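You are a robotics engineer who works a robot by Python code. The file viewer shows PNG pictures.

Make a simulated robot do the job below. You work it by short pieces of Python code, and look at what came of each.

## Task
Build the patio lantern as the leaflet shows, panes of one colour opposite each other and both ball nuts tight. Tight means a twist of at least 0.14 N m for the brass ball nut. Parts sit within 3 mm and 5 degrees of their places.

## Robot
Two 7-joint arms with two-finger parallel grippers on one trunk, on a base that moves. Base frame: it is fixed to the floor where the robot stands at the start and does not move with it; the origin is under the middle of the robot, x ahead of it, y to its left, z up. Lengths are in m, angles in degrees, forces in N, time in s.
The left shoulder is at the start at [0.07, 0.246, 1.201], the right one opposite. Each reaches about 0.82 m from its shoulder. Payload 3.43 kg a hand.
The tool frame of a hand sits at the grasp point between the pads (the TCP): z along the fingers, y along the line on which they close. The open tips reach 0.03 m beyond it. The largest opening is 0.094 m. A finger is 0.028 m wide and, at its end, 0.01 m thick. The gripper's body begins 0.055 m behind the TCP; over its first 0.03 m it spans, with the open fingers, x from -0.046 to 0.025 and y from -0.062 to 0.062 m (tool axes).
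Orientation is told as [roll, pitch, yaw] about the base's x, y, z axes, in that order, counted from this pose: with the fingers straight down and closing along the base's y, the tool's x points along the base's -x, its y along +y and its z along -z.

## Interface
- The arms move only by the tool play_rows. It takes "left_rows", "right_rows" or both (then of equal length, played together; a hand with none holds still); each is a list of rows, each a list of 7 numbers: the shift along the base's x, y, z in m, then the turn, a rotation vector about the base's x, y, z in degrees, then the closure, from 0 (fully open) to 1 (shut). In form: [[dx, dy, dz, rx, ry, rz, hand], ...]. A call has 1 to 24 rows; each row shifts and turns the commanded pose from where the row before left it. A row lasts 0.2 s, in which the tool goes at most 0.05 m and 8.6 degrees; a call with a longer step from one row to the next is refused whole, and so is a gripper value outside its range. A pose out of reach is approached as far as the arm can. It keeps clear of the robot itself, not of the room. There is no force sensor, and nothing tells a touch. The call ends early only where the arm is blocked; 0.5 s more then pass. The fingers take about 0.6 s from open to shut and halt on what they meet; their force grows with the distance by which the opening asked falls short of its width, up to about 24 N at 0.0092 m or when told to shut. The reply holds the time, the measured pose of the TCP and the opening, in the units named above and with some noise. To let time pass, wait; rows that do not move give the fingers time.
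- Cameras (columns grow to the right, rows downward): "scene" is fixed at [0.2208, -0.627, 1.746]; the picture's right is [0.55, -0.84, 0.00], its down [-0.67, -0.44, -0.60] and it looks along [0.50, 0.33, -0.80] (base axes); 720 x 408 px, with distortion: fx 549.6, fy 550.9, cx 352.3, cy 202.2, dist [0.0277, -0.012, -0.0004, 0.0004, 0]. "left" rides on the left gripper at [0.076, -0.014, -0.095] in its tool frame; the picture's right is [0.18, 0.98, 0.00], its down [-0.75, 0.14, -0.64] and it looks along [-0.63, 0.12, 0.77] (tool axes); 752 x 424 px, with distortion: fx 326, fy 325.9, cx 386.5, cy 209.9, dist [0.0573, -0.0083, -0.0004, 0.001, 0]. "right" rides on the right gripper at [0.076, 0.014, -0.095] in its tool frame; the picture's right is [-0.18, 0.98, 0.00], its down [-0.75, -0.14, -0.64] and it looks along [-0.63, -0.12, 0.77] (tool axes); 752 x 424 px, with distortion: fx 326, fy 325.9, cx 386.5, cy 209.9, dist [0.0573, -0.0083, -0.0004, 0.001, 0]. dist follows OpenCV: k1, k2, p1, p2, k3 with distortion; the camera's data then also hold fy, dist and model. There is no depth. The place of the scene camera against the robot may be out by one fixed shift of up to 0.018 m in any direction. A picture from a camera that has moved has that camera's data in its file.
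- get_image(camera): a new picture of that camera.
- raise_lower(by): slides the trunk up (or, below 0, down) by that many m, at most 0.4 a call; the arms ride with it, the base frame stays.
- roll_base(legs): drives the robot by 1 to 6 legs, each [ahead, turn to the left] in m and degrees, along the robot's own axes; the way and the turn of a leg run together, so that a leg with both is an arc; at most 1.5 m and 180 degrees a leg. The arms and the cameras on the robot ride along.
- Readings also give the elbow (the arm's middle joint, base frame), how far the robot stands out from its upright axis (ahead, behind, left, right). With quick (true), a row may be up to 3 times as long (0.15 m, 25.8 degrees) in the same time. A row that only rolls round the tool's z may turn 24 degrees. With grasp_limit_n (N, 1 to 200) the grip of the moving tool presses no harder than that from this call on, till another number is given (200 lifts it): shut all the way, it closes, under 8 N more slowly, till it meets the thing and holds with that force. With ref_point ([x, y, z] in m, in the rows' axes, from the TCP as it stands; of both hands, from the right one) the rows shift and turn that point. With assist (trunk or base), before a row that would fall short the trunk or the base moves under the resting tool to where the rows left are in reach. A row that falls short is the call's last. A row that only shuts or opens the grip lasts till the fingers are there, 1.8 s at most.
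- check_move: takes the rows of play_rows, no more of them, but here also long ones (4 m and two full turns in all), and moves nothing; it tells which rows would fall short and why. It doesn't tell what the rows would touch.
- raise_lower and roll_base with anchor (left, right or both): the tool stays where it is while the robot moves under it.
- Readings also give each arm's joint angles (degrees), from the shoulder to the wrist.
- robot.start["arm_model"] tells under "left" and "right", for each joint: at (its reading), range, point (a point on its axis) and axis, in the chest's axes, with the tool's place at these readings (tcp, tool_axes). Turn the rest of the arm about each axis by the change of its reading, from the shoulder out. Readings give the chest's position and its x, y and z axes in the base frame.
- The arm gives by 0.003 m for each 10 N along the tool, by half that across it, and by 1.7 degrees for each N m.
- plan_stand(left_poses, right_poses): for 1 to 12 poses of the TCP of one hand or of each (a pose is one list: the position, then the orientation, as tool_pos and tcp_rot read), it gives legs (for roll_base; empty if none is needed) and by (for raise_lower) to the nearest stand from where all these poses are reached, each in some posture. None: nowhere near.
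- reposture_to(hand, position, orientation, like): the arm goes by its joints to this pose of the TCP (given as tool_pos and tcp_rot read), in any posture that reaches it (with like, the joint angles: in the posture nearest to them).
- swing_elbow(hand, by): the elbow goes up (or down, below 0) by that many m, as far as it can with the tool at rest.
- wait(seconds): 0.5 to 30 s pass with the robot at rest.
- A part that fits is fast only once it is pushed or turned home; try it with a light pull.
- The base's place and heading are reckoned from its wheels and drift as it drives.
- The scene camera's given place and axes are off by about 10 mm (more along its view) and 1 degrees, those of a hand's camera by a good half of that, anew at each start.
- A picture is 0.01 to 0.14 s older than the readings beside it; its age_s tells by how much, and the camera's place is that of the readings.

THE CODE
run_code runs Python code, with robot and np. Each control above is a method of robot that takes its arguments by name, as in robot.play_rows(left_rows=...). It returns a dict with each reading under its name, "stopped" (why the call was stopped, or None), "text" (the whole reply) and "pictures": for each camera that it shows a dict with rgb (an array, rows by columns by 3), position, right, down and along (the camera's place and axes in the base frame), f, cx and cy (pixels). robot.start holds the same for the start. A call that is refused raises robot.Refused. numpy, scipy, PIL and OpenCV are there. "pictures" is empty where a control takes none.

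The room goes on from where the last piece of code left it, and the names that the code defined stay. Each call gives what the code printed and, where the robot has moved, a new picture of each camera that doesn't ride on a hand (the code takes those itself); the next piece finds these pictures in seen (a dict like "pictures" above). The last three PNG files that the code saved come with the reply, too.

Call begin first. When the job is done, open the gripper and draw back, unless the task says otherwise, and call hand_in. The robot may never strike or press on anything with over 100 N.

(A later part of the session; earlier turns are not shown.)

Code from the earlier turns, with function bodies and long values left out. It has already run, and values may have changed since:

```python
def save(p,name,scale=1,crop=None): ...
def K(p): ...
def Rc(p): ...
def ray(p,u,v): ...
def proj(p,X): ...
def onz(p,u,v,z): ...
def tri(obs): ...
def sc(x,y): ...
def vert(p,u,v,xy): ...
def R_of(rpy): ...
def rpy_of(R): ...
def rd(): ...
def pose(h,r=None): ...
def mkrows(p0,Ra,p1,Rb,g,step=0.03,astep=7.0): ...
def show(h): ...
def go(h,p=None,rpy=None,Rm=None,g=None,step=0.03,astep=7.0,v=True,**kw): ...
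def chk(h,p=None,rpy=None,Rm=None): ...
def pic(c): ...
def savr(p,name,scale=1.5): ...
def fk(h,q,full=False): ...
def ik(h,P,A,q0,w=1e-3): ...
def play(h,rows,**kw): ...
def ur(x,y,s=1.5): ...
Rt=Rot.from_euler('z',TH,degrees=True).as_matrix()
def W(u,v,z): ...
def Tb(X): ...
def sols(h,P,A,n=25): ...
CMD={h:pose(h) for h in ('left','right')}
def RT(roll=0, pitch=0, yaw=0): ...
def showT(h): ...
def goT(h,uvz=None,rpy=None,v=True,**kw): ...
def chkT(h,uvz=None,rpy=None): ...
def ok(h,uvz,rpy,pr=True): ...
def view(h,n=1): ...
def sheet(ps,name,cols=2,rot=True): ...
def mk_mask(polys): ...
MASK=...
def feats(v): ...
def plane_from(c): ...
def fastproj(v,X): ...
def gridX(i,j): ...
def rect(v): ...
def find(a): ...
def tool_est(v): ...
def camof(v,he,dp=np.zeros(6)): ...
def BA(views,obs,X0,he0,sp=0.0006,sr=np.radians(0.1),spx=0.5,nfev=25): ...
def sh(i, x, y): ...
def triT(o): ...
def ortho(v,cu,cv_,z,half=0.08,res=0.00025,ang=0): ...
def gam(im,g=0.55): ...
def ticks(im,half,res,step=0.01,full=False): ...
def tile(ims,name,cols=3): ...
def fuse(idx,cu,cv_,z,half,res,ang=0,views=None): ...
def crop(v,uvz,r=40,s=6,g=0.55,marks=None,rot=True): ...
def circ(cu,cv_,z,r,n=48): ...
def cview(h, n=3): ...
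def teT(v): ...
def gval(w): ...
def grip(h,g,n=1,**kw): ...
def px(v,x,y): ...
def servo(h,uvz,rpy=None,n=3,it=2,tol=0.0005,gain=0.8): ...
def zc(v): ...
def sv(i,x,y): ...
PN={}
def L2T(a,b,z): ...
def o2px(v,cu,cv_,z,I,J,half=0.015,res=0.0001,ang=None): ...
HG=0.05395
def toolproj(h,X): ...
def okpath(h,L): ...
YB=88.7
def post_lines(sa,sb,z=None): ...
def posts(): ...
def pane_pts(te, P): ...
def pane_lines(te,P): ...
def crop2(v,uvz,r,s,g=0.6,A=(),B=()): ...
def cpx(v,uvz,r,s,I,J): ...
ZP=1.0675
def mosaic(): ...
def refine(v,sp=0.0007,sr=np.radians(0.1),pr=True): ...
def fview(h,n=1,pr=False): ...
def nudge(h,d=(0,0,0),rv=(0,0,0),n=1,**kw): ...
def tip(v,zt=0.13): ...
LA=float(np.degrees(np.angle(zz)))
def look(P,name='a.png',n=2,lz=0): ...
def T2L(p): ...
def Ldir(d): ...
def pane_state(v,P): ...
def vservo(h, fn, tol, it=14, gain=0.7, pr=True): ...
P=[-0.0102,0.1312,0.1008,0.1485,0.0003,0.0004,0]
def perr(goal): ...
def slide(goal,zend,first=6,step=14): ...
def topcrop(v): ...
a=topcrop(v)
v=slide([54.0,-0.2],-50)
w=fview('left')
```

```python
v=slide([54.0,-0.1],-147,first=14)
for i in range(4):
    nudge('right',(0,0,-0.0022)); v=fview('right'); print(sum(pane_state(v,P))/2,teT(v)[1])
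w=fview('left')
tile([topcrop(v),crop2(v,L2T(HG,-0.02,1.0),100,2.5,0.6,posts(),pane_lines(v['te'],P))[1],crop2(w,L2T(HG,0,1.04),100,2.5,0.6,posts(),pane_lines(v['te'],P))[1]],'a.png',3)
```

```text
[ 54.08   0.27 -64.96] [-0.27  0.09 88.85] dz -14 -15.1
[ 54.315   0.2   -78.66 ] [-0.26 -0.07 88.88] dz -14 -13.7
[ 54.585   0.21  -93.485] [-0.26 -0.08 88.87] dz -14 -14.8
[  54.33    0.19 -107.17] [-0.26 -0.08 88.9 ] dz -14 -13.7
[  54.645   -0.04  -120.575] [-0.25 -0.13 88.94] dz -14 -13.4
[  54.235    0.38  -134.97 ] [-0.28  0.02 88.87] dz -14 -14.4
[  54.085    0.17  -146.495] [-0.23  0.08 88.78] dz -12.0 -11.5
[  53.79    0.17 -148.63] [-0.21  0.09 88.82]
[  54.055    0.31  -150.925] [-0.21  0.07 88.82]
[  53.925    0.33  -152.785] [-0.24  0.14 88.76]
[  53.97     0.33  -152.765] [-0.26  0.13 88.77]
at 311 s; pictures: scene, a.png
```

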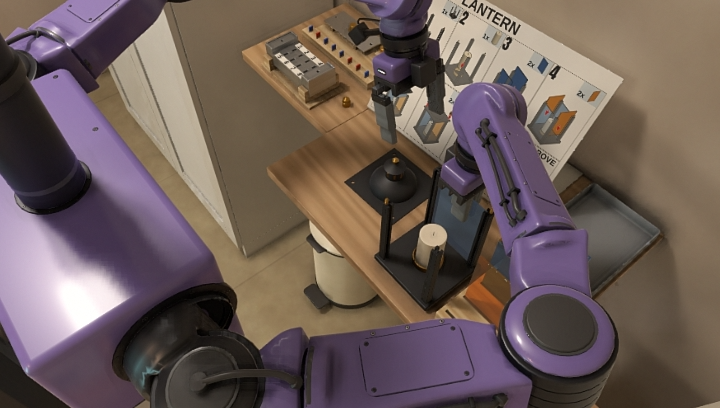

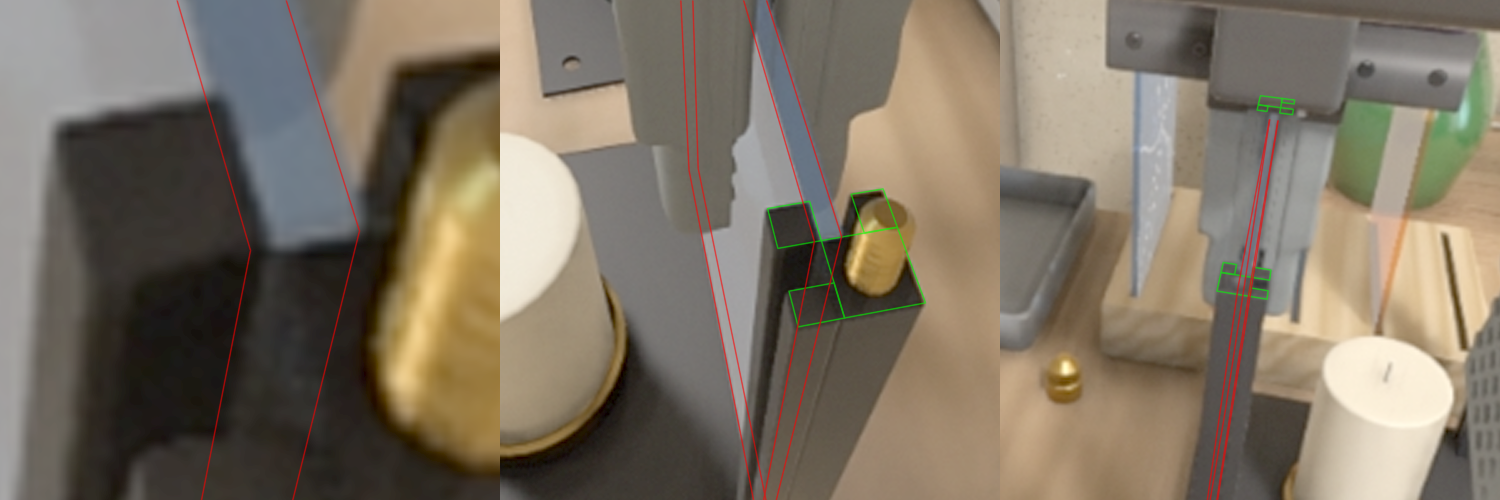

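```python
nudge('right',(0,0,0.0015))
grip('right',gval(0.024),2)
def sync(h):
    # let the belief of the commanded pose follow the measured one
    v=fview(h); CMD[h]=(v['te'][0],v['te'][1]); return v
p=Tb(CMD['right'][0])
goT('right',(p[0],p[1],1.08),step=0.008); goT('right',(p[0],p[1],1.135),step=0.02)
vv=fview('right',1,True); print(teT(vv),Tb(CMD['right'][0]),rpy_of(Rt.T@CMD['right'][1]))
goT('right',(0.847,-0.386,1.135),(0,0,YB))
goT('right',(0.847,-0.386,1.10),(0,0,YB),step=0.012)
v=fview('right',1,True); print(teT(v))
tile([crop2(vv,L2T(HG,0,1.06),110,3,0.7,posts())[1],crop(v,(0.847,-0.385,1.05),110,3,0.8,[[PN[k][0][0],PN[k][1][0]] for k in ('o1','b2','o2')])],'a.png',2)
```

```text
right opening 0.024
right t 313.4 uvz [ 0.8736 -0.2409  1.0802] rpy [-0.3  0.1 88.8] open 0.024 q [103.2, 38.8, 77.2, 94.9, -48.6, -102.2, -2.7]
right t 314.6 uvz [ 0.8751 -0.24    1.1363] rpy [-0.3  0.1 88.8] open 0.024 q [108.5, 38.0, 79.2, 92.8, -40.4, -109.6, -0.3]
 refine right 34 px 0.05 [-0.56 -0.64 -0.48] [-0.05  0.05 -0.02]
(array([ 0.8747, -0.2405,  1.1359]), array([-0.21,  0.11, 88.77])) [ 0.8727 -0.2427  1.135 ] [ 0.    0.   88.72]
right t 316.7 uvz [ 0.8463 -0.3842  1.1337] rpy [-0.3  0.  88.9] open 0.024 q [109.1, 61.5, 78.6, 102.5, -42.5, -114.1, -11.0]
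right t 318.4 uvz [ 0.8489 -0.3858  1.0999] rpy [-0.3  0.1 88.8] open 0.024 q [105.8, 61.9, 77.2, 102.9, -47.9, -108.6, -14.0]
refine: few points 0
(array([ 0.8491, -0.3853,  1.0999]), array([-0.24,  0.09, 88.81]))
at 319 s; pictures: scene, a.png
```

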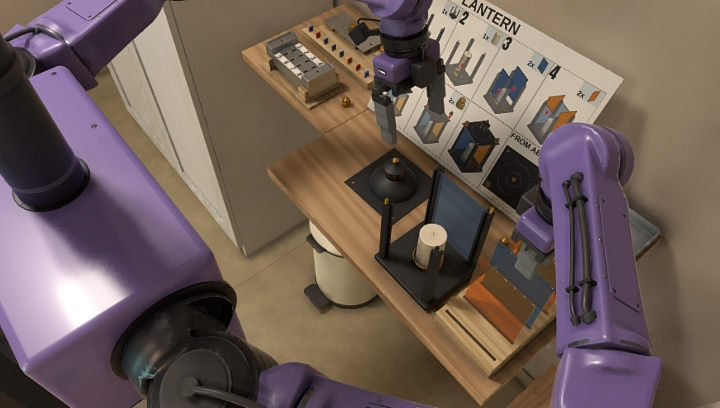

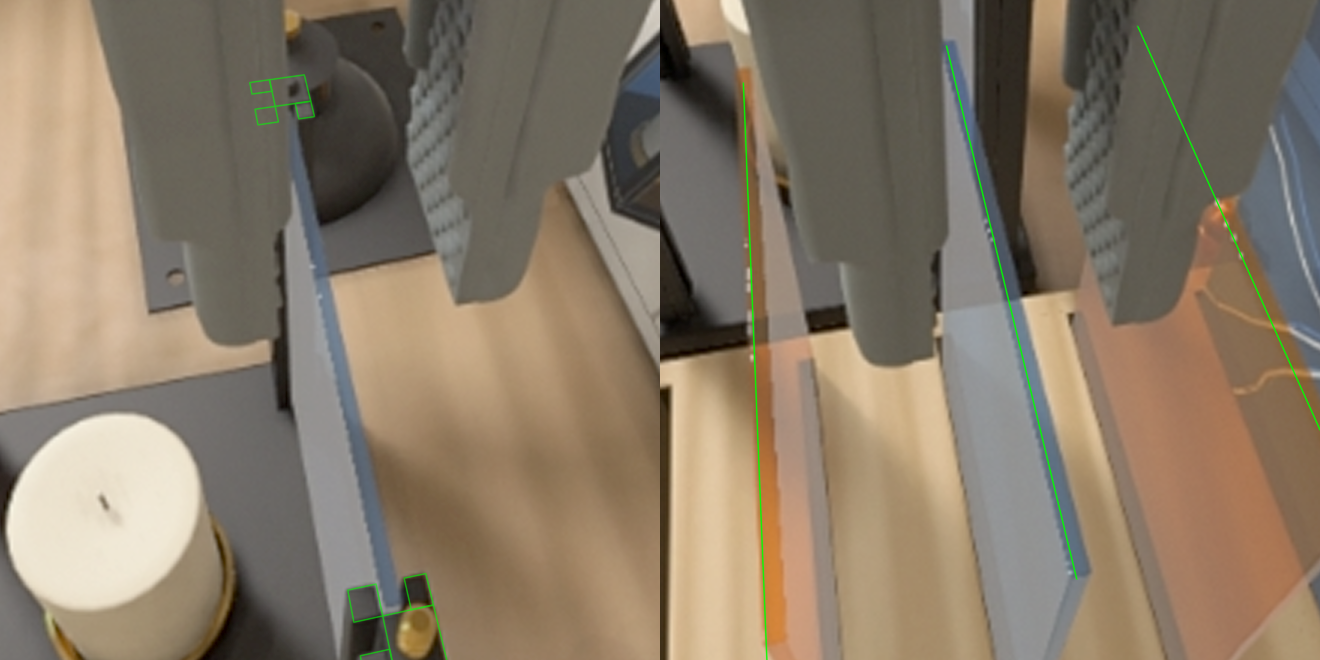

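```python
def servo2(h,uvz,tol=0.0008,it=6):
    for k in range(it):
        v=fview(h); e=np.array(uvz)-teT(v)[0]; print('  e',(e*1000).round(1),end='')
        if np.abs(e).max()<tol or np.abs(e).max()>0.008: break
        keep=CMD[h]; nudge(h,e*0.7); CMD[h]=keep
    print(); return v
def pick_pane(u,vv=-0.386):
    goT('right',(u,vv,1.075),(0,0,YB),step=0.008,v=False); servo2('right',(u+0.001,vv,1.075),0.0015)
    goT('right',(u-0.001,vv,1.04),(0,0,YB),step=0.006,v=False); servo2('right',(u,vv,1.04))
    grip('right',gval(0.013),1); grip('right',1.0,2)
    v0=fview('right'); print(teT(v0))
    goT('right',(u-0.001,vv,1.055),step=0.003); v1=fview('right')
    return v0,v1
v0,v1=pick_pane(0.847)
tile([crop(x,(0.847,-0.41,1.03),110,3,0.8) for x in (v0,v1)],'a.png',2)
```

```text
e [-0.2 -2.6  0.6]  e [-1.2 -0.6  0.3]
  e [ 0.9  0.1 -1. ]  e [ 0.1 -0.5  0.1]
right opening 0.0128
right opening 0.007
(array([ 0.847 , -0.3851,  1.0389]), array([-0.14,  0.07, 88.78]))
right t 328.2 uvz [ 0.8475 -0.3866  1.0549] rpy [-0.3  0.1 88.8] open 0.007 q [103.0, 62.3, 74.3, 103.7, -53.6, -101.9, -17.0]
at 329 s; pictures: scene, a.png
```

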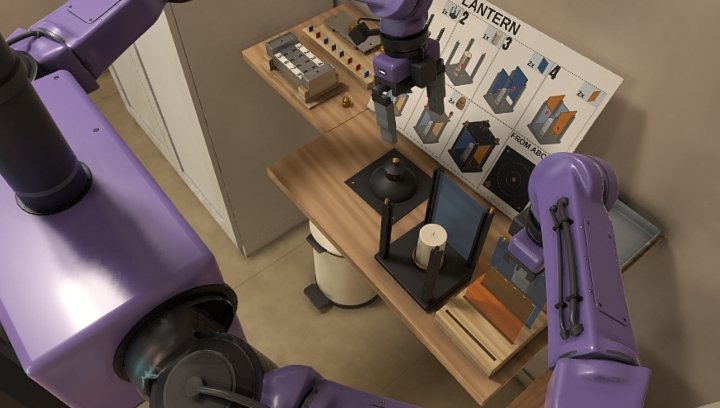

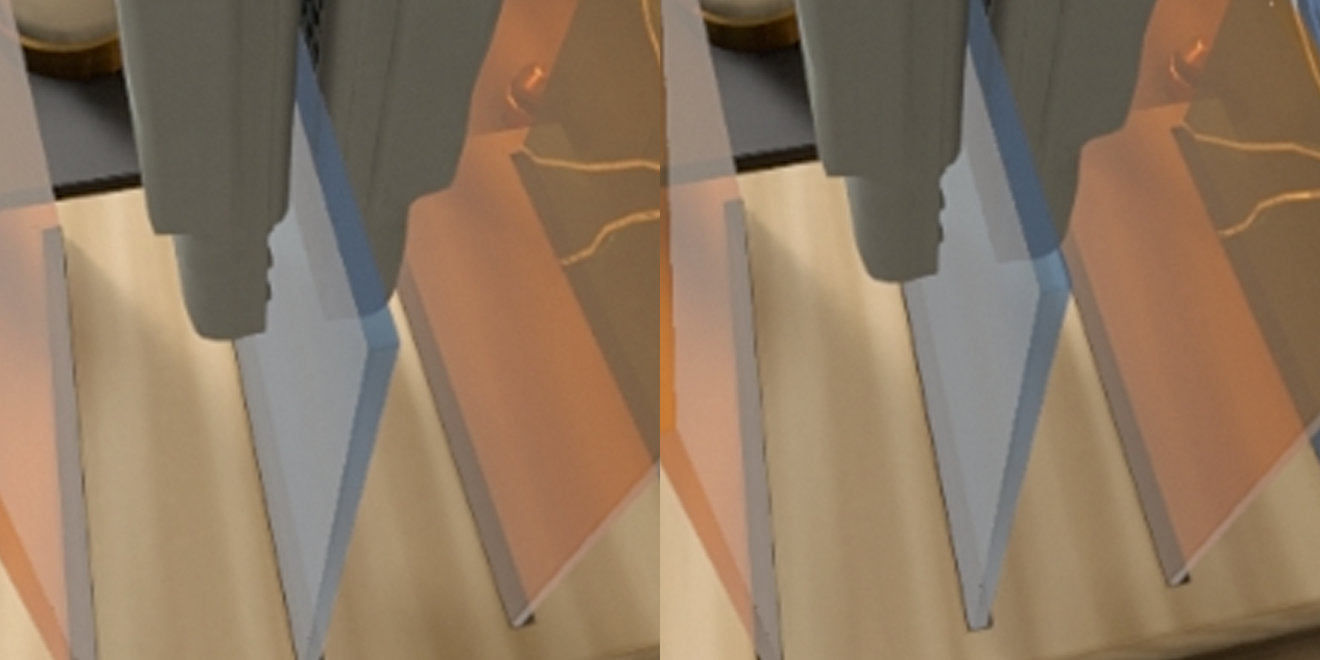

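```python
goT('right',(0.846,-0.386,1.085),step=0.006,v=False)
goT('right',(0.846,-0.386,1.24),step=0.025,v=False)
gf=L2T(-HG,0,0); print(gf)
goT('right',(gf[0]-0.001,gf[1]-0.010,1.24),(0,0,88.75),step=0.02)
goT('left',(0.778,-0.09,1.13),(0,-15,-90))
P=[-0.0088,0.130,0.1008,0.1485,0.0003,0.0004,0]
v,okk=vservo('right',perr([-53.95,0,20]),np.array([0.6,0.6,2.0]))
v,w=look(P)
tile([topcrop(v)],'b.png',1)
```

```text
[ 0.7665 -0.2285  0.    ]
right t 334.4 uvz [ 0.7684 -0.2386  1.2383] rpy [-0.3  0.2 88.8] open 0.007 q [128.6, 45.6, 77.4, 110.2, -20.5, -117.7, 13.7]
left t 335.7 uvz [ 0.7765 -0.0893  1.1307] rpy [ -0.2 -15.1 -89.9] open 0.0937 q [107.2, 30.4, 83.2, 107.9, -46.2, -86.6, 11.2]
  e [ -1.33   1.77 -20.97]  e [ 0.35  0.37 -4.01]  e [ 0.13  0.33 -0.2 ] ok
 refine right 64 px 0.05 [-0.21 -0.54 -0.22] [-0.04  0.07 -0.01]
 refine left 31 px 0.06 [-0.26 -0.14  0.47] [-0.04 -0.05 -0.02]
(array([ 0.7662, -0.2373,  1.2178]), array([-0.19,  0.12, 88.8 ])) near [-54.02 -50.73  20.36] far [-54.1   50.07  20.15]
at 341 s; pictures: scene, a.png, b.png
```

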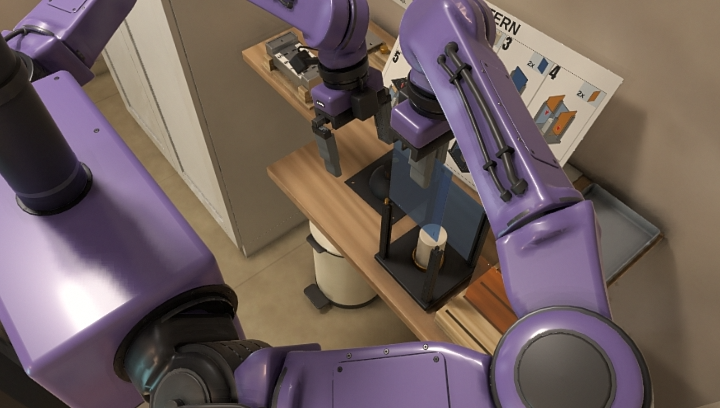

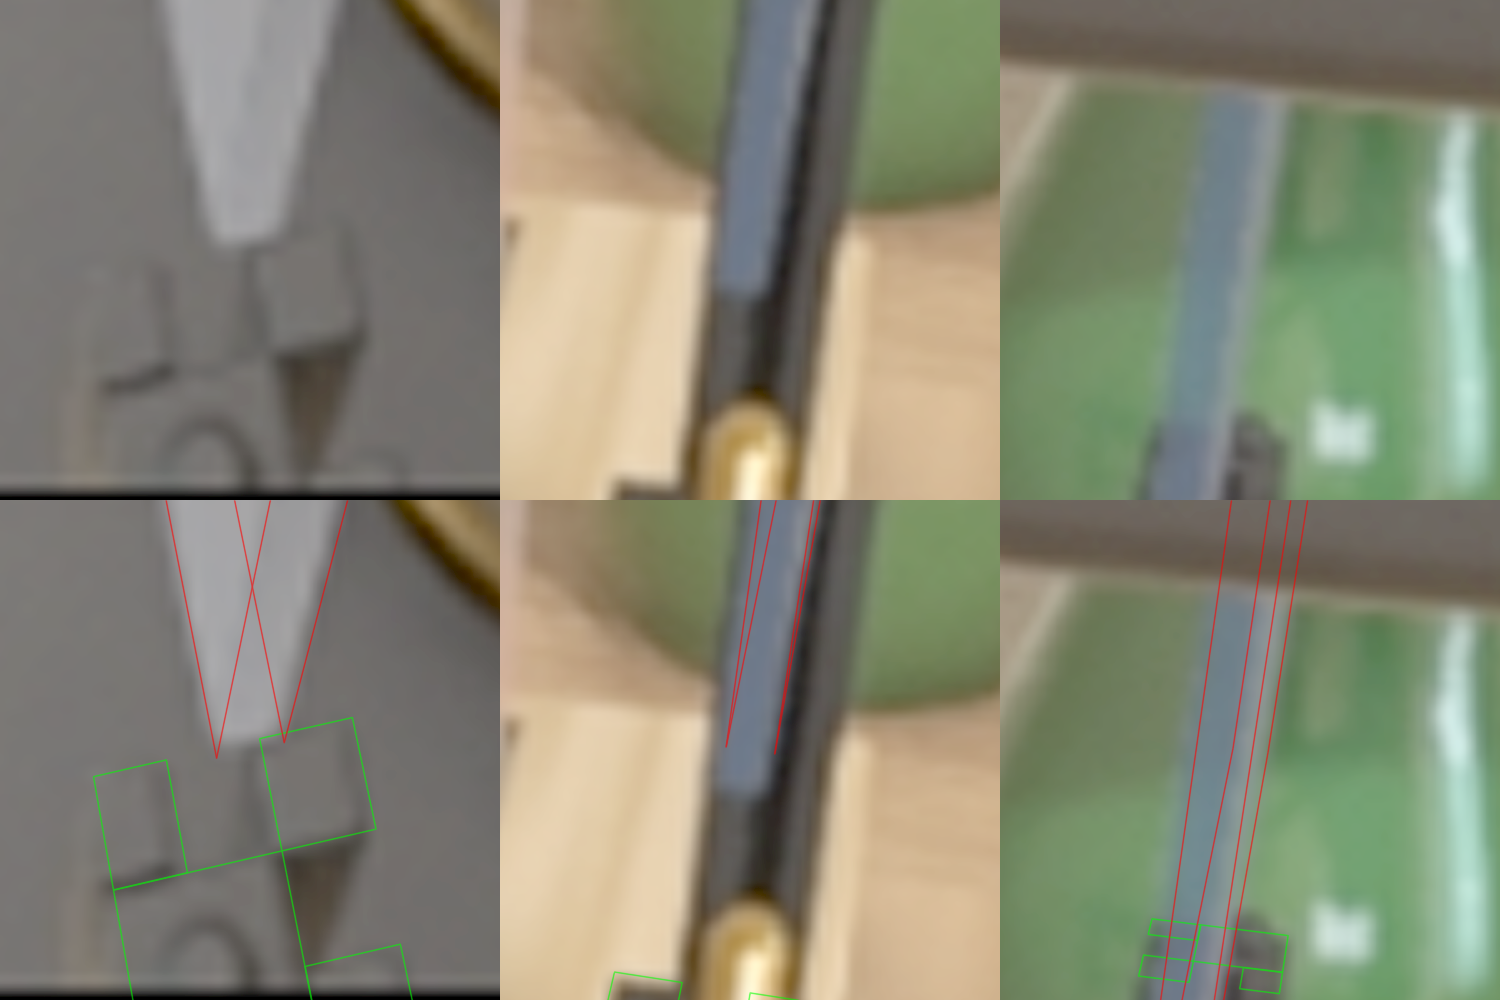

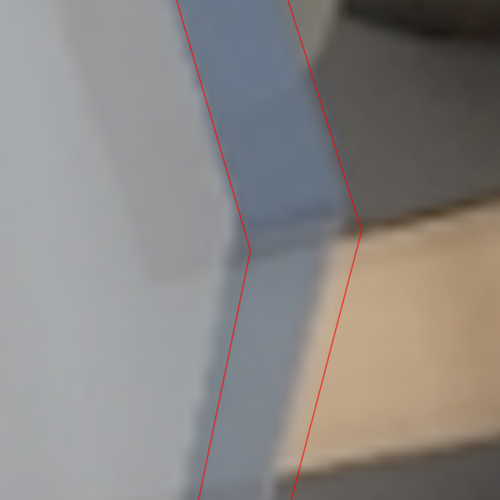

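```python
w1=w
if ok('left',(0.85,-0.125,1.14),(0,-30,-135)): goT('left',(0.85,-0.125,1.14),(0,-30,-135))
w2=fview('left',2,True); v=fview('right',1); print(teT(v))
q=pane_pts(v['te'],P); pl=pane_lines(v['te'],P)
a=crop2(w2,q[-1,1,0]-[0,0,0.01],40,6.25,0.6,posts(),pl); b=crop2(w2,q[1,1,0]-[0,0,0.01],40,6.25,0.6,posts(),pl); c_=crop2(w2,L2T(-HG,0,1.08),125,2,0.6,posts(),pl)
tile([a[1],b[1],c_[1]],'a.png',3)
```

```text
left t 343.1 uvz [ 0.8517 -0.1263  1.1403] rpy [  -0.   -30.1 -135.1] open 0.0937 q [94.9, 13.9, 92.9, 68.6, -22.3, -109.2, -43.5]
refine: few points 0
(array([ 0.7665, -0.2366,  1.2173]), array([-0.2 ,  0.12, 88.8 ]))
at 345 s; pictures: scene, a.png
```

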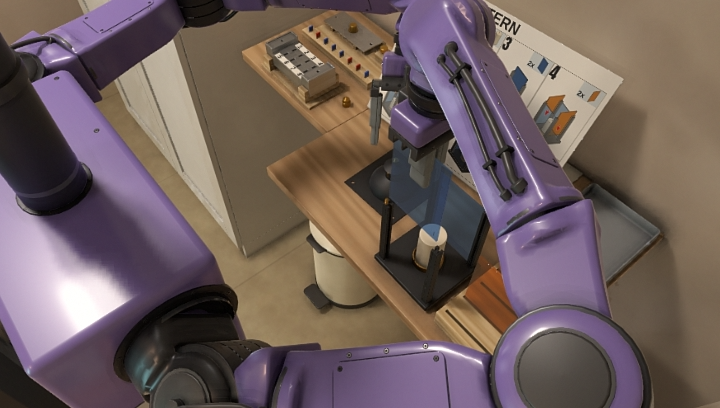

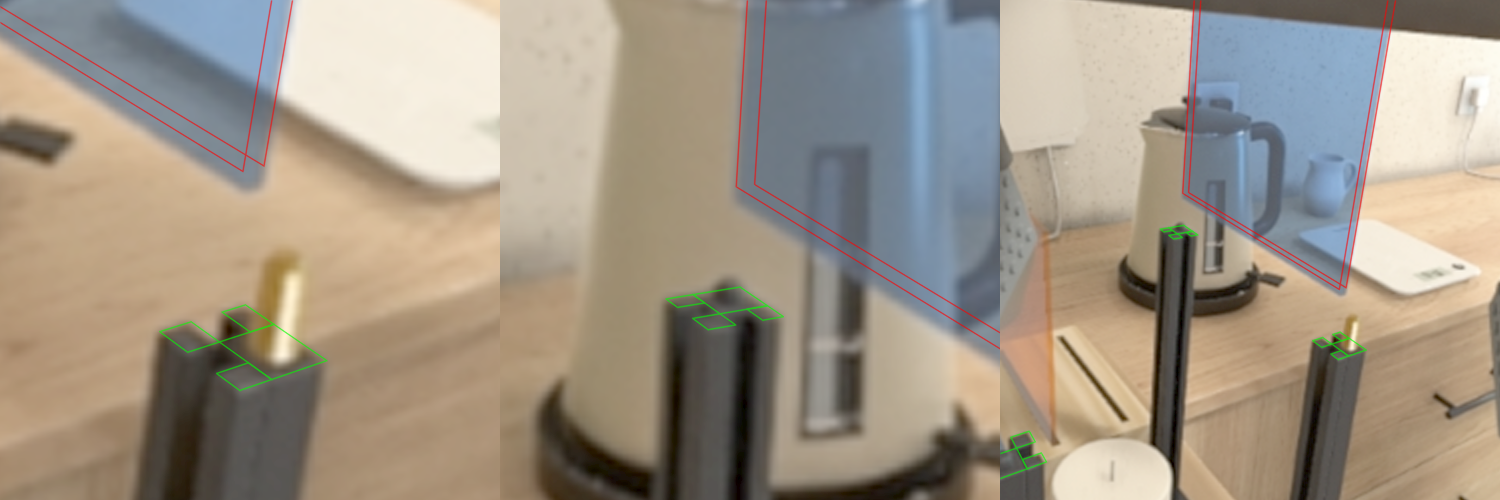

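```python
goT('left',(0.778,-0.09,1.135),(0,-12,-90))
P=[-0.0092,0.1317,0.1008,0.1505,0.0005,0.0005,0]
v,okk=vservo('right',perr([-54.1,-0.6,14]),np.array([0.6,0.6,2.0]))
v,okk=vservo('right',perr([-54.1,-0.2,3]),np.array([0.3,0.5,1.0]))
v,w=look(P)
```

```text
left t 346.5 uvz [ 0.7782 -0.0894  1.1355] rpy [ -0.2 -12.1 -89.8] open 0.0937 q [111.8, 28.0, 78.2, 106.6, -43.8, -85.3, 10.0]
  e [-0.13 -1.34 -4.35]  e [ 0.07 -0.24  0.09] ok
  e [  0.04   0.13 -11.06]  e [ 0.13  1.36 -0.75]  e [ 0.1  -0.14 -0.44] ok
 refine right 61 px 0.06 [-0.47 -0.53 -0.18] [-0.03  0.08  0.01]
 refine left 32 px 0.07 [ 0.27 -0.31  0.45] [-0.01 -0.08 -0.02]
(array([ 0.7665, -0.2376,  1.2031]), array([-0.16,  0.12, 88.82])) near [-53.8  -50.59   4.03] far [-53.93  50.21   3.81]
at 353 s; pictures: scene, a.png
```

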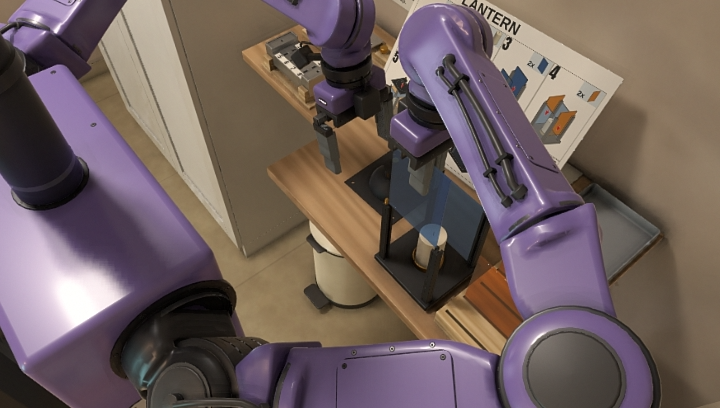

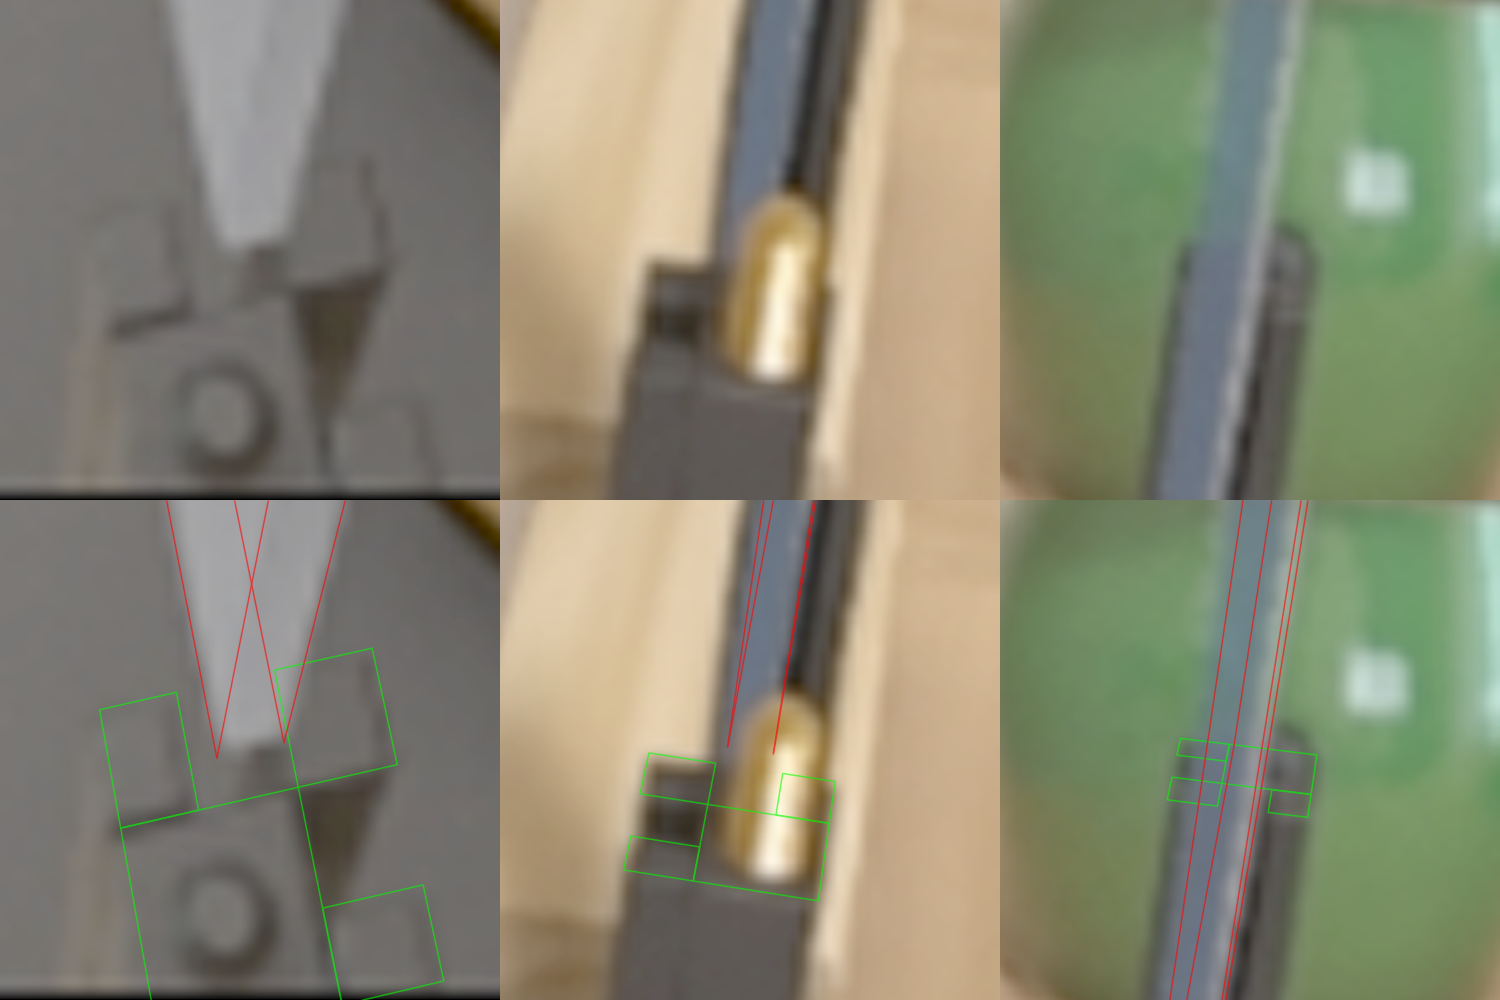

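```python
v,okk=vservo('right',perr([-54.55,-0.5,2.5]),np.array([0.3,0.45,1.2]))
s=sum(pane_state(v,P))/2
if okk: nudge('right',Ldir([0,0,-(s[2]+3)/1000]),n=3)
v,w=look(P)
```

```text
e [-0.67 -0.32 -1.41]  e [-0.   -0.09 -0.11] ok
 refine right 61 px 0.06 [-0.88 -0.33  0.46] [0.02 0.05 0.01]
 refine left 32 px 0.08 [ 0.24 -0.28  0.46] [-0.01 -0.09 -0.02]
(array([ 0.7662, -0.238 ,  1.1961]), array([-0.19,  0.12, 88.84])) near [-54.07 -50.97  -3.04] far [-54.23  49.83  -3.24]
at 357 s; pictures: scene, a.png
```

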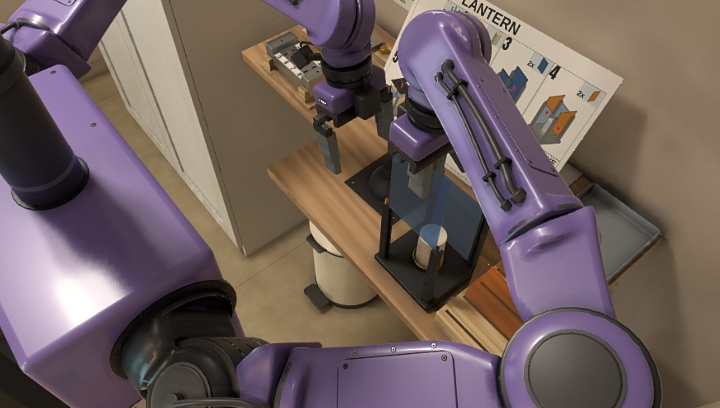

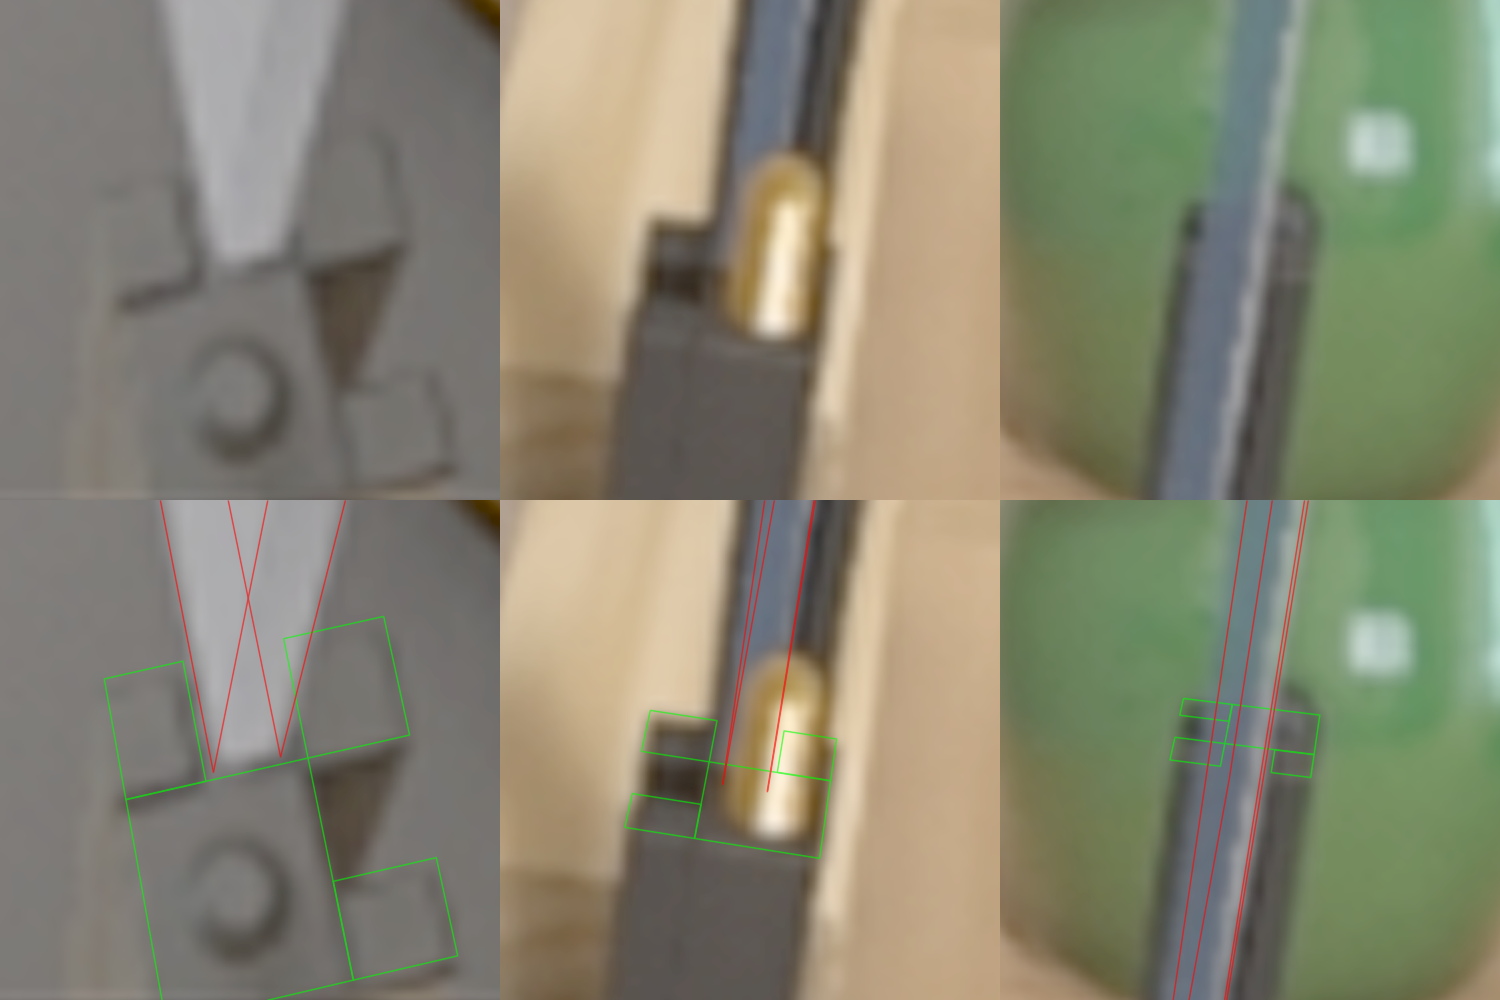

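```python
a=topcrop(v)
v=slide([-54.25,-0.4],-40)
b=topcrop(v); w=fview('left')
tile([a,b,crop2(w,L2T(-HG,0,1.04),100,2.5,0.6,posts(),pane_lines(v['te'],P))[1]],'a.png',3)
```

```text
[-54.415  -0.51   -9.19 ] [-0.14  0.22 88.83] dz -6 -6.1
[-54.76   -0.28  -22.755] [-0.17  0.14 88.77] dz -14 -13.6
[-55.035  -0.44  -37.495] [-0.22  0.23 88.79] dz -14 -14.7
[-53.935  -0.66  -40.16 ] [-0.22  0.27 88.82] dz -2.5 -2.7
at 364 s; pictures: scene, a.png
```

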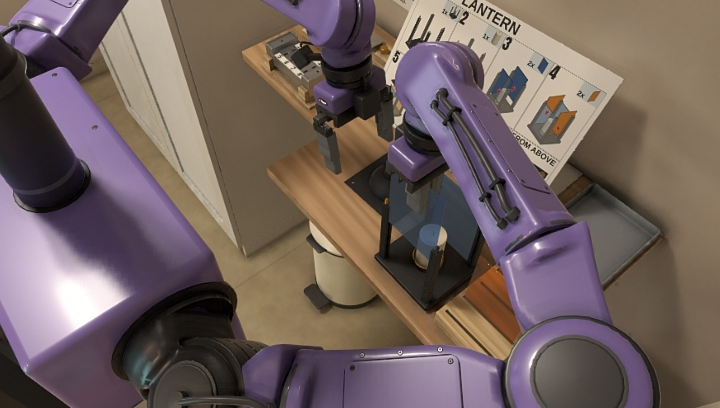

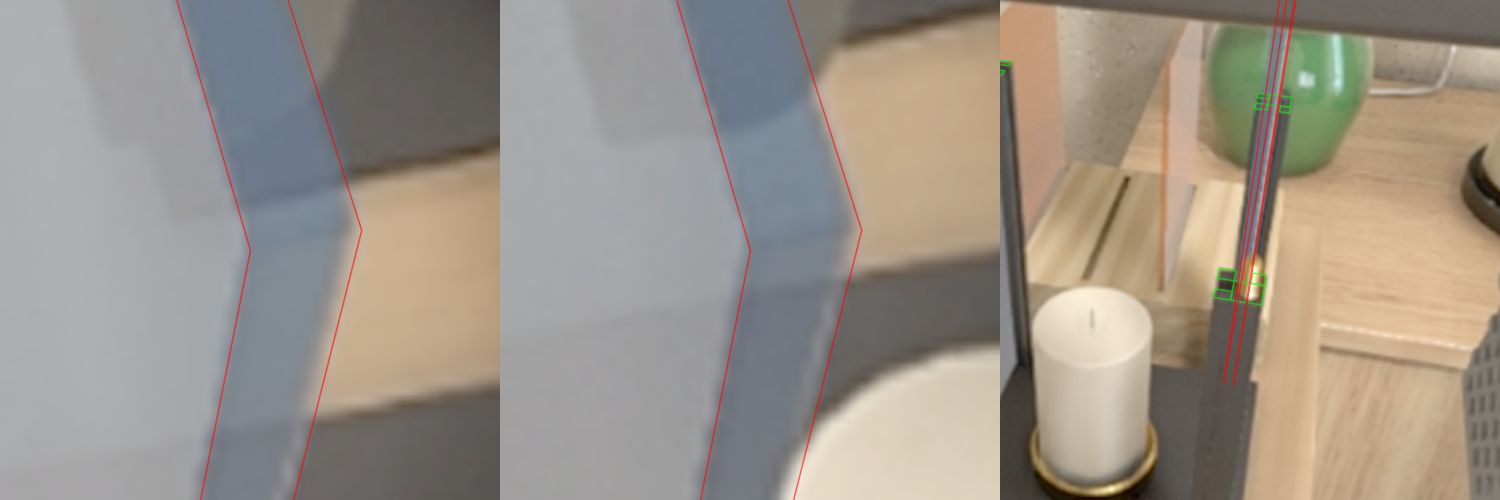

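```python
def seat(goal):
    v=slide(goal,-148,first=14); z=(sum(pane_state(v,P))/2)[2]
    for i in range(6):
        nudge('right',(0,0,-0.002)); v=fview('right'); s=sum(pane_state(v,P))/2; print(s)
        if s[2]>z-0.6 and s[2]<-151: break
        z=s[2]
    return v
v=seat([-54.2,-0.3])
w=fview('left')
tile([topcrop(v),crop2(v,L2T(-HG,-0.02,1.0),100,2.5,0.6,posts(),pane_lines(v['te'],P))[1],crop2(w,L2T(-HG,0,1.04),100,2.5,0.6,posts(),pane_lines(v['te'],P))[1]],'a.png',3)
```

```text
[-53.995  -0.93  -54.17 ] [-0.21  0.42 88.86] dz -14 -14.0
[-53.685  -0.78  -67.155] [-0.16  0.33 88.84] dz -14 -13.0
[-53.985  -0.87  -82.125] [-0.21  0.28 88.87] dz -14 -15.0
[-53.74   -0.71  -95.175] [-0.08  0.24 88.85] dz -14 -13.0
[ -53.965   -0.21  -110.325] [-0.22  0.16 88.75] dz -14 -15.2
[ -53.74    -0.04  -123.755] [-0.2   0.03 88.73] dz -14 -13.4
[ -54.215    0.37  -136.955] [-0.11  0.04 88.76] dz -14 -13.2
[ -54.24     0.1   -149.355] [-0.2  -0.04 88.78] dz -11.0 -12.4
[ -54.285    0.34  -152.55 ]
[ -54.295    0.01  -152.76 ]
at 382 s; pictures: scene, a.png
```

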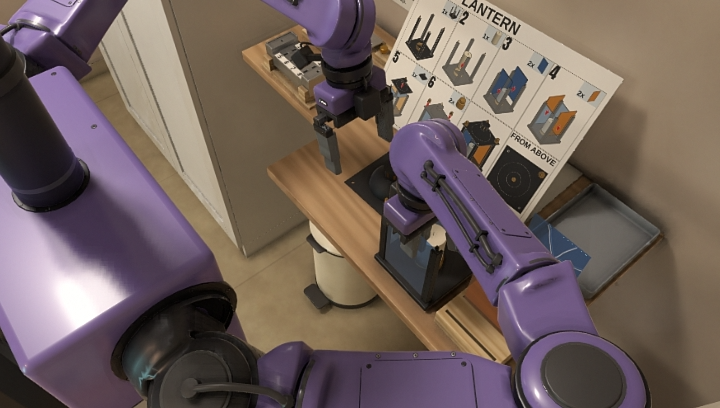

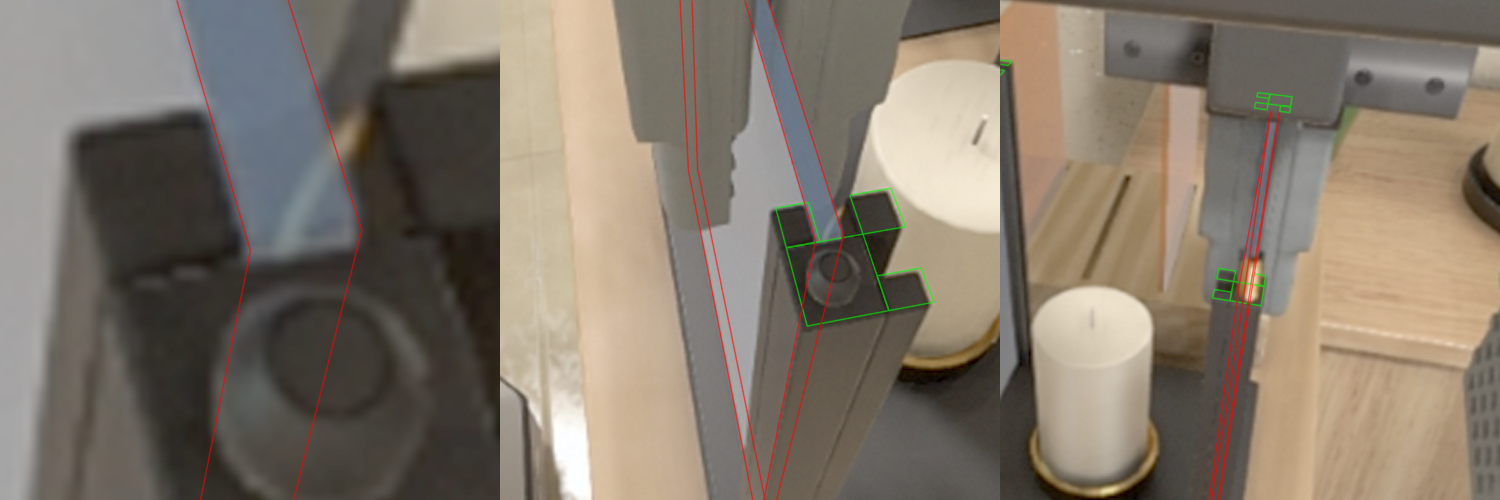

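```python
def release_pane():
    nudge('right',(0,0,0.0012))
    grip('right',gval(0.024),2)
    p=Tb(CMD['right'][0])
    goT('right',(p[0],p[1],1.08),step=0.008,v=False); goT('right',(p[0],p[1],1.135),step=0.02)
    return fview('right',1,True)
vv=release_pane()
goT('right',(0.807,-0.386,1.135),(0,0,YB),v=False)
goT('right',(0.807,-0.386,1.10),(0,0,YB),step=0.012)
v=fview('right',1,True); print(teT(v))
tile([crop2(vv,L2T(-HG,0,1.06),110,3,0.7,posts())[1],crop(v,(0.807,-0.385,1.05),110,3,0.8,[[PN[k][0][0],PN[k][1][0]] for k in ('o1','o2')])],'a.png',2)
```

```text
right opening 0.0239
right t 385.7 uvz [ 0.7655 -0.2347  1.1336] rpy [ 0.  -0.2 88.9] open 0.0239 q [116.1, 48.3, 74.7, 119.0, -40.5, -103.6, 11.1]
 refine right 37 px 0.06 [ 0.42 -0.24  0.1 ] [-0.03 -0.02 -0.02]
right t 389.0 uvz [ 0.8096 -0.3878  1.1   ] rpy [-0.1  0.  88.8] open 0.0239 q [111.1, 68.0, 72.5, 112.3, -47.5, -108.1, -11.4]
refine: few points 1
(array([ 0.8099, -0.3869,  1.1002]), array([-0.09, -0.02, 88.82]))
at 389 s; pictures: scene, a.png
```

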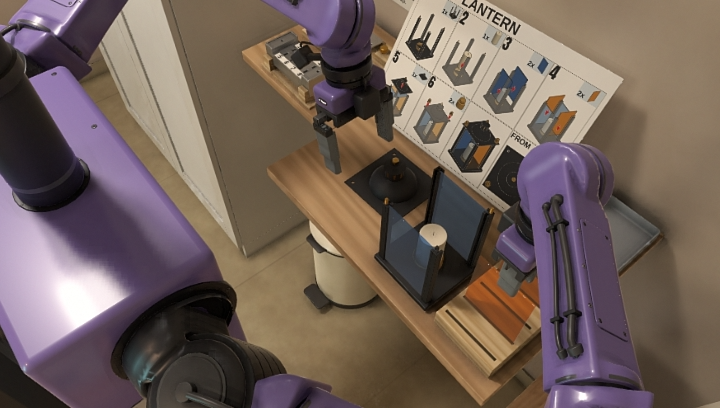

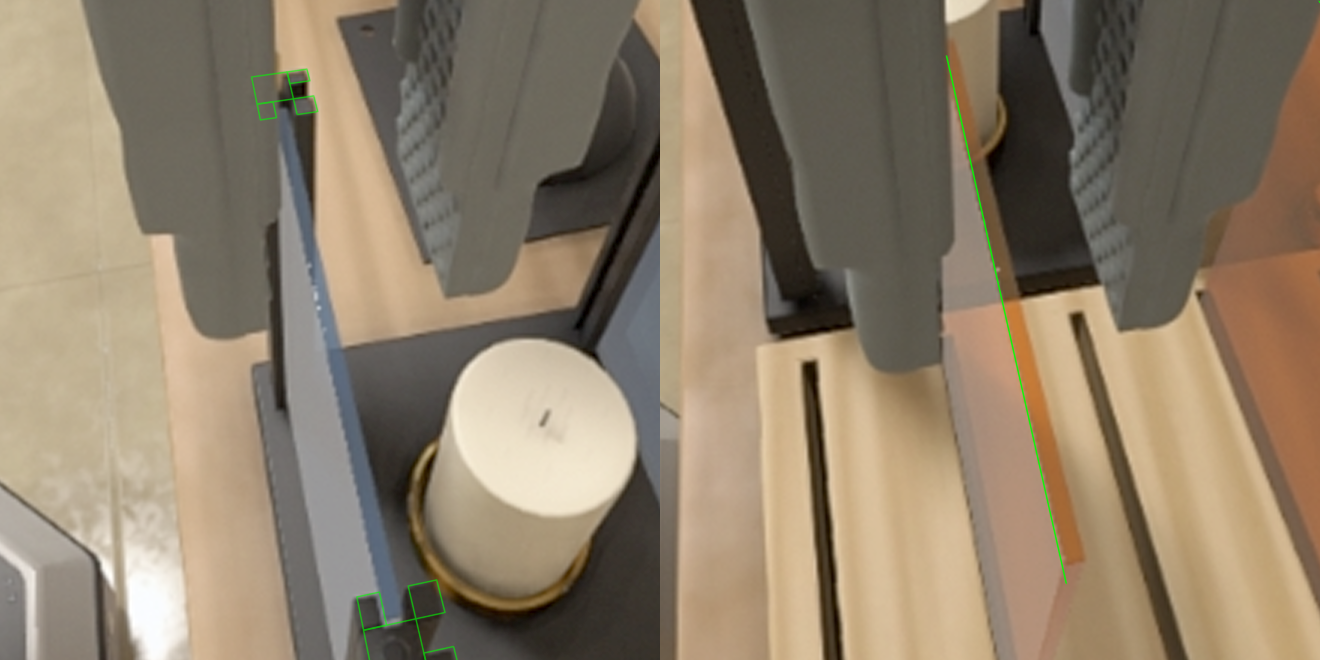

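```python
v0,v1=pick_pane(0.807)
goT('right',(0.806,-0.386,1.085),step=0.006,v=False)
goT('right',(0.806,-0.386,1.245),step=0.025,v=False)
goT('left',(0.85,-0.09,1.135),(0,-25,-90))
gr=L2T(-0.0095,-HG,0); print(gr)
if ok('right',(gr[0],gr[1],1.245),(0,0,-1.25)): goT('right',(gr[0],gr[1],1.245),(0,0,-1.25),step=0.02,astep=5)
MASK_OPEN=dict(MASK)
MASK_SHUT=mk_mask([[(65,0),(690,0),(650,110),(470,125),(420,265),(400,424),(340,424),(335,290),(310,150),(125,160),(82,60)]])
_fview=fview
def fview(h,n=1,pr=False):
    v=cview(h,n); MASK['right']=MASK_SHUT if (h=='right' and v['open']<0.012) else MASK_OPEN['right']
    o=refine(v,pr=pr); MASK['right']=MASK_OPEN['right']; return o
v=fview('right',1,True); w=fview('left',1,True); print(teT(v)); sheet([v,w],'a.png')
```

```text
e [-0.6 -0.8 -0.1]
  e [-0.3 -1.  -0.2]  e [-0.4 -0.  -0.8]  e [0.3 0.4 0.7]
right opening 0.013
right opening 0.0071
(array([ 0.8065, -0.3864,  1.0398]), array([-0.08,  0.01, 88.85]))
right t 398.1 uvz [ 0.8069 -0.3863  1.0537] rpy [-0.1  0.  88.8] open 0.0071 q [107.3, 68.3, 69.4, 113.4, -55.2, -100.2, -14.4]
left t 403.3 uvz [ 0.8496 -0.0918  1.1344] rpy [ -0.2 -24.9 -90.3] open 0.0937 q [102.9, 30.1, 83.4, 94.5, -44.5, -79.1, -6.5]
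[ 0.8098 -0.2834  0.    ]
right t 407.4 uvz [ 0.8096 -0.2834  1.2443] rpy [-0.1  0.2 -1.4] open 0.0071 q [143.9, 42.4, 54.8, 102.6, -18.2, -107.6, 82.9]
 refine right 104 px 0.07 [ 0.51  0.51 -0.17] [ 0.02 -0.01 -0.02]
 refine left 45 px 0.08 [ 0.14 -0.79  0.27] [-0.1  -0.03  0.03]
(array([ 0.8092, -0.2824,  1.2449]), array([-0.07,  0.26, -1.35]))
at 408 s; pictures: scene, a.png
```

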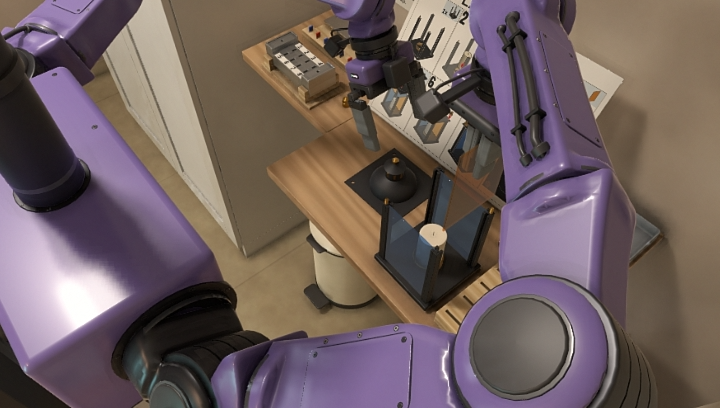

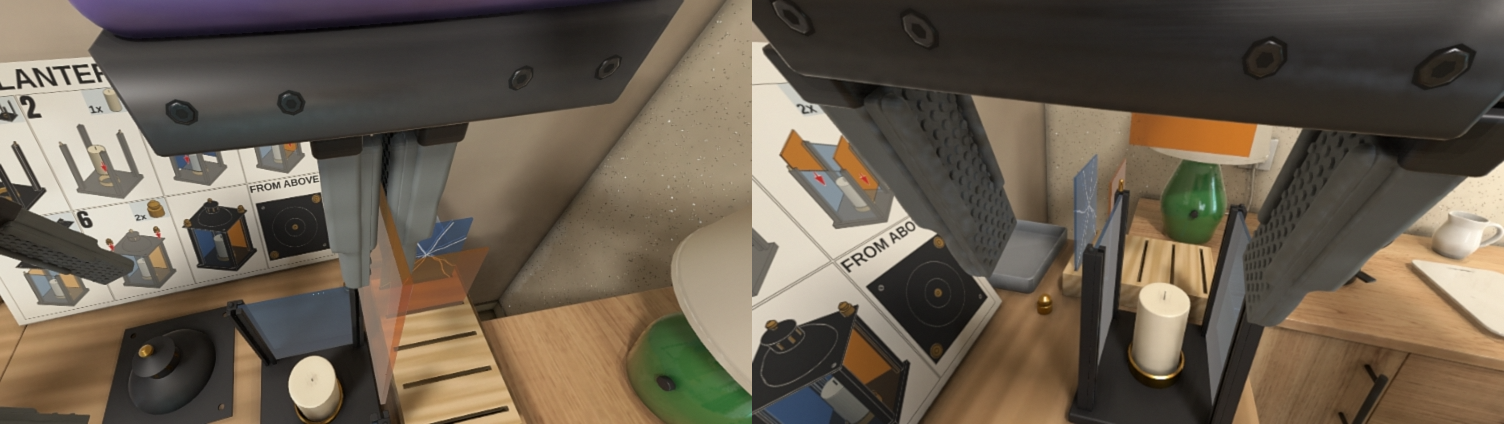

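```python
P=[-0.0102,0.1318,0.1008,0.1505,0.0005,0.0005,0]
def look(P,name='a.png',n=2,mid=True):
    v=fview('right',n,True); w=fview('left',n,True); q=pane_pts(v['te'],P); pl=pane_lines(v['te'],P)
    nb=(q[1,1,0]+q[1,-1,0])/2; fb=(q[-1,1,0]+q[-1,-1,0])/2
    print(teT(v),'near',T2L(nb),'far',T2L(fb))
    nb[2]=max((nb[2]+ZP)/2,ZP); fb[2]=max((fb[2]+ZP)/2,ZP)
    a=crop2(v,nb,18,500/36,0.55,posts(),pl); b=crop2(w,fb,25,10,0.55,posts(),pl); c_=crop2(w,nb,25,10,0.55,posts(),pl)
    tile([a[0],b[0],c_[0],a[1],b[1],c_[1]],name,3); return v,w
v,okk=vservo('right',perr([0,-53.95,30]),np.array([1.5,1.5,3.0]))
v,okk=vservo('right',perr([-0.3,-53.95,18]),np.array([0.6,0.6,2.0]))
v,w=look(P)
```

```text
e [  0.56  -1.04 -15.55]  e [ 0.42 -0.19 -1.78] ok
  e [  0.11  -0.21 -13.88]  e [-0.05  0.37 -1.23] ok
 refine right 94 px 0.06 [-0.14 -0.84 -0.46] [-0.07  0.02 -0.05]
 refine left 45 px 0.09 [ 0.2  -0.77  0.27] [-0.11 -0.03  0.05]
(array([ 0.8095, -0.2841,  1.2186]), array([-0.06,  0.28, -1.32])) near [-50.61 -54.25  19.49] far [ 50.19 -54.38  19.01]
at 414 s; pictures: scene, a.png
```

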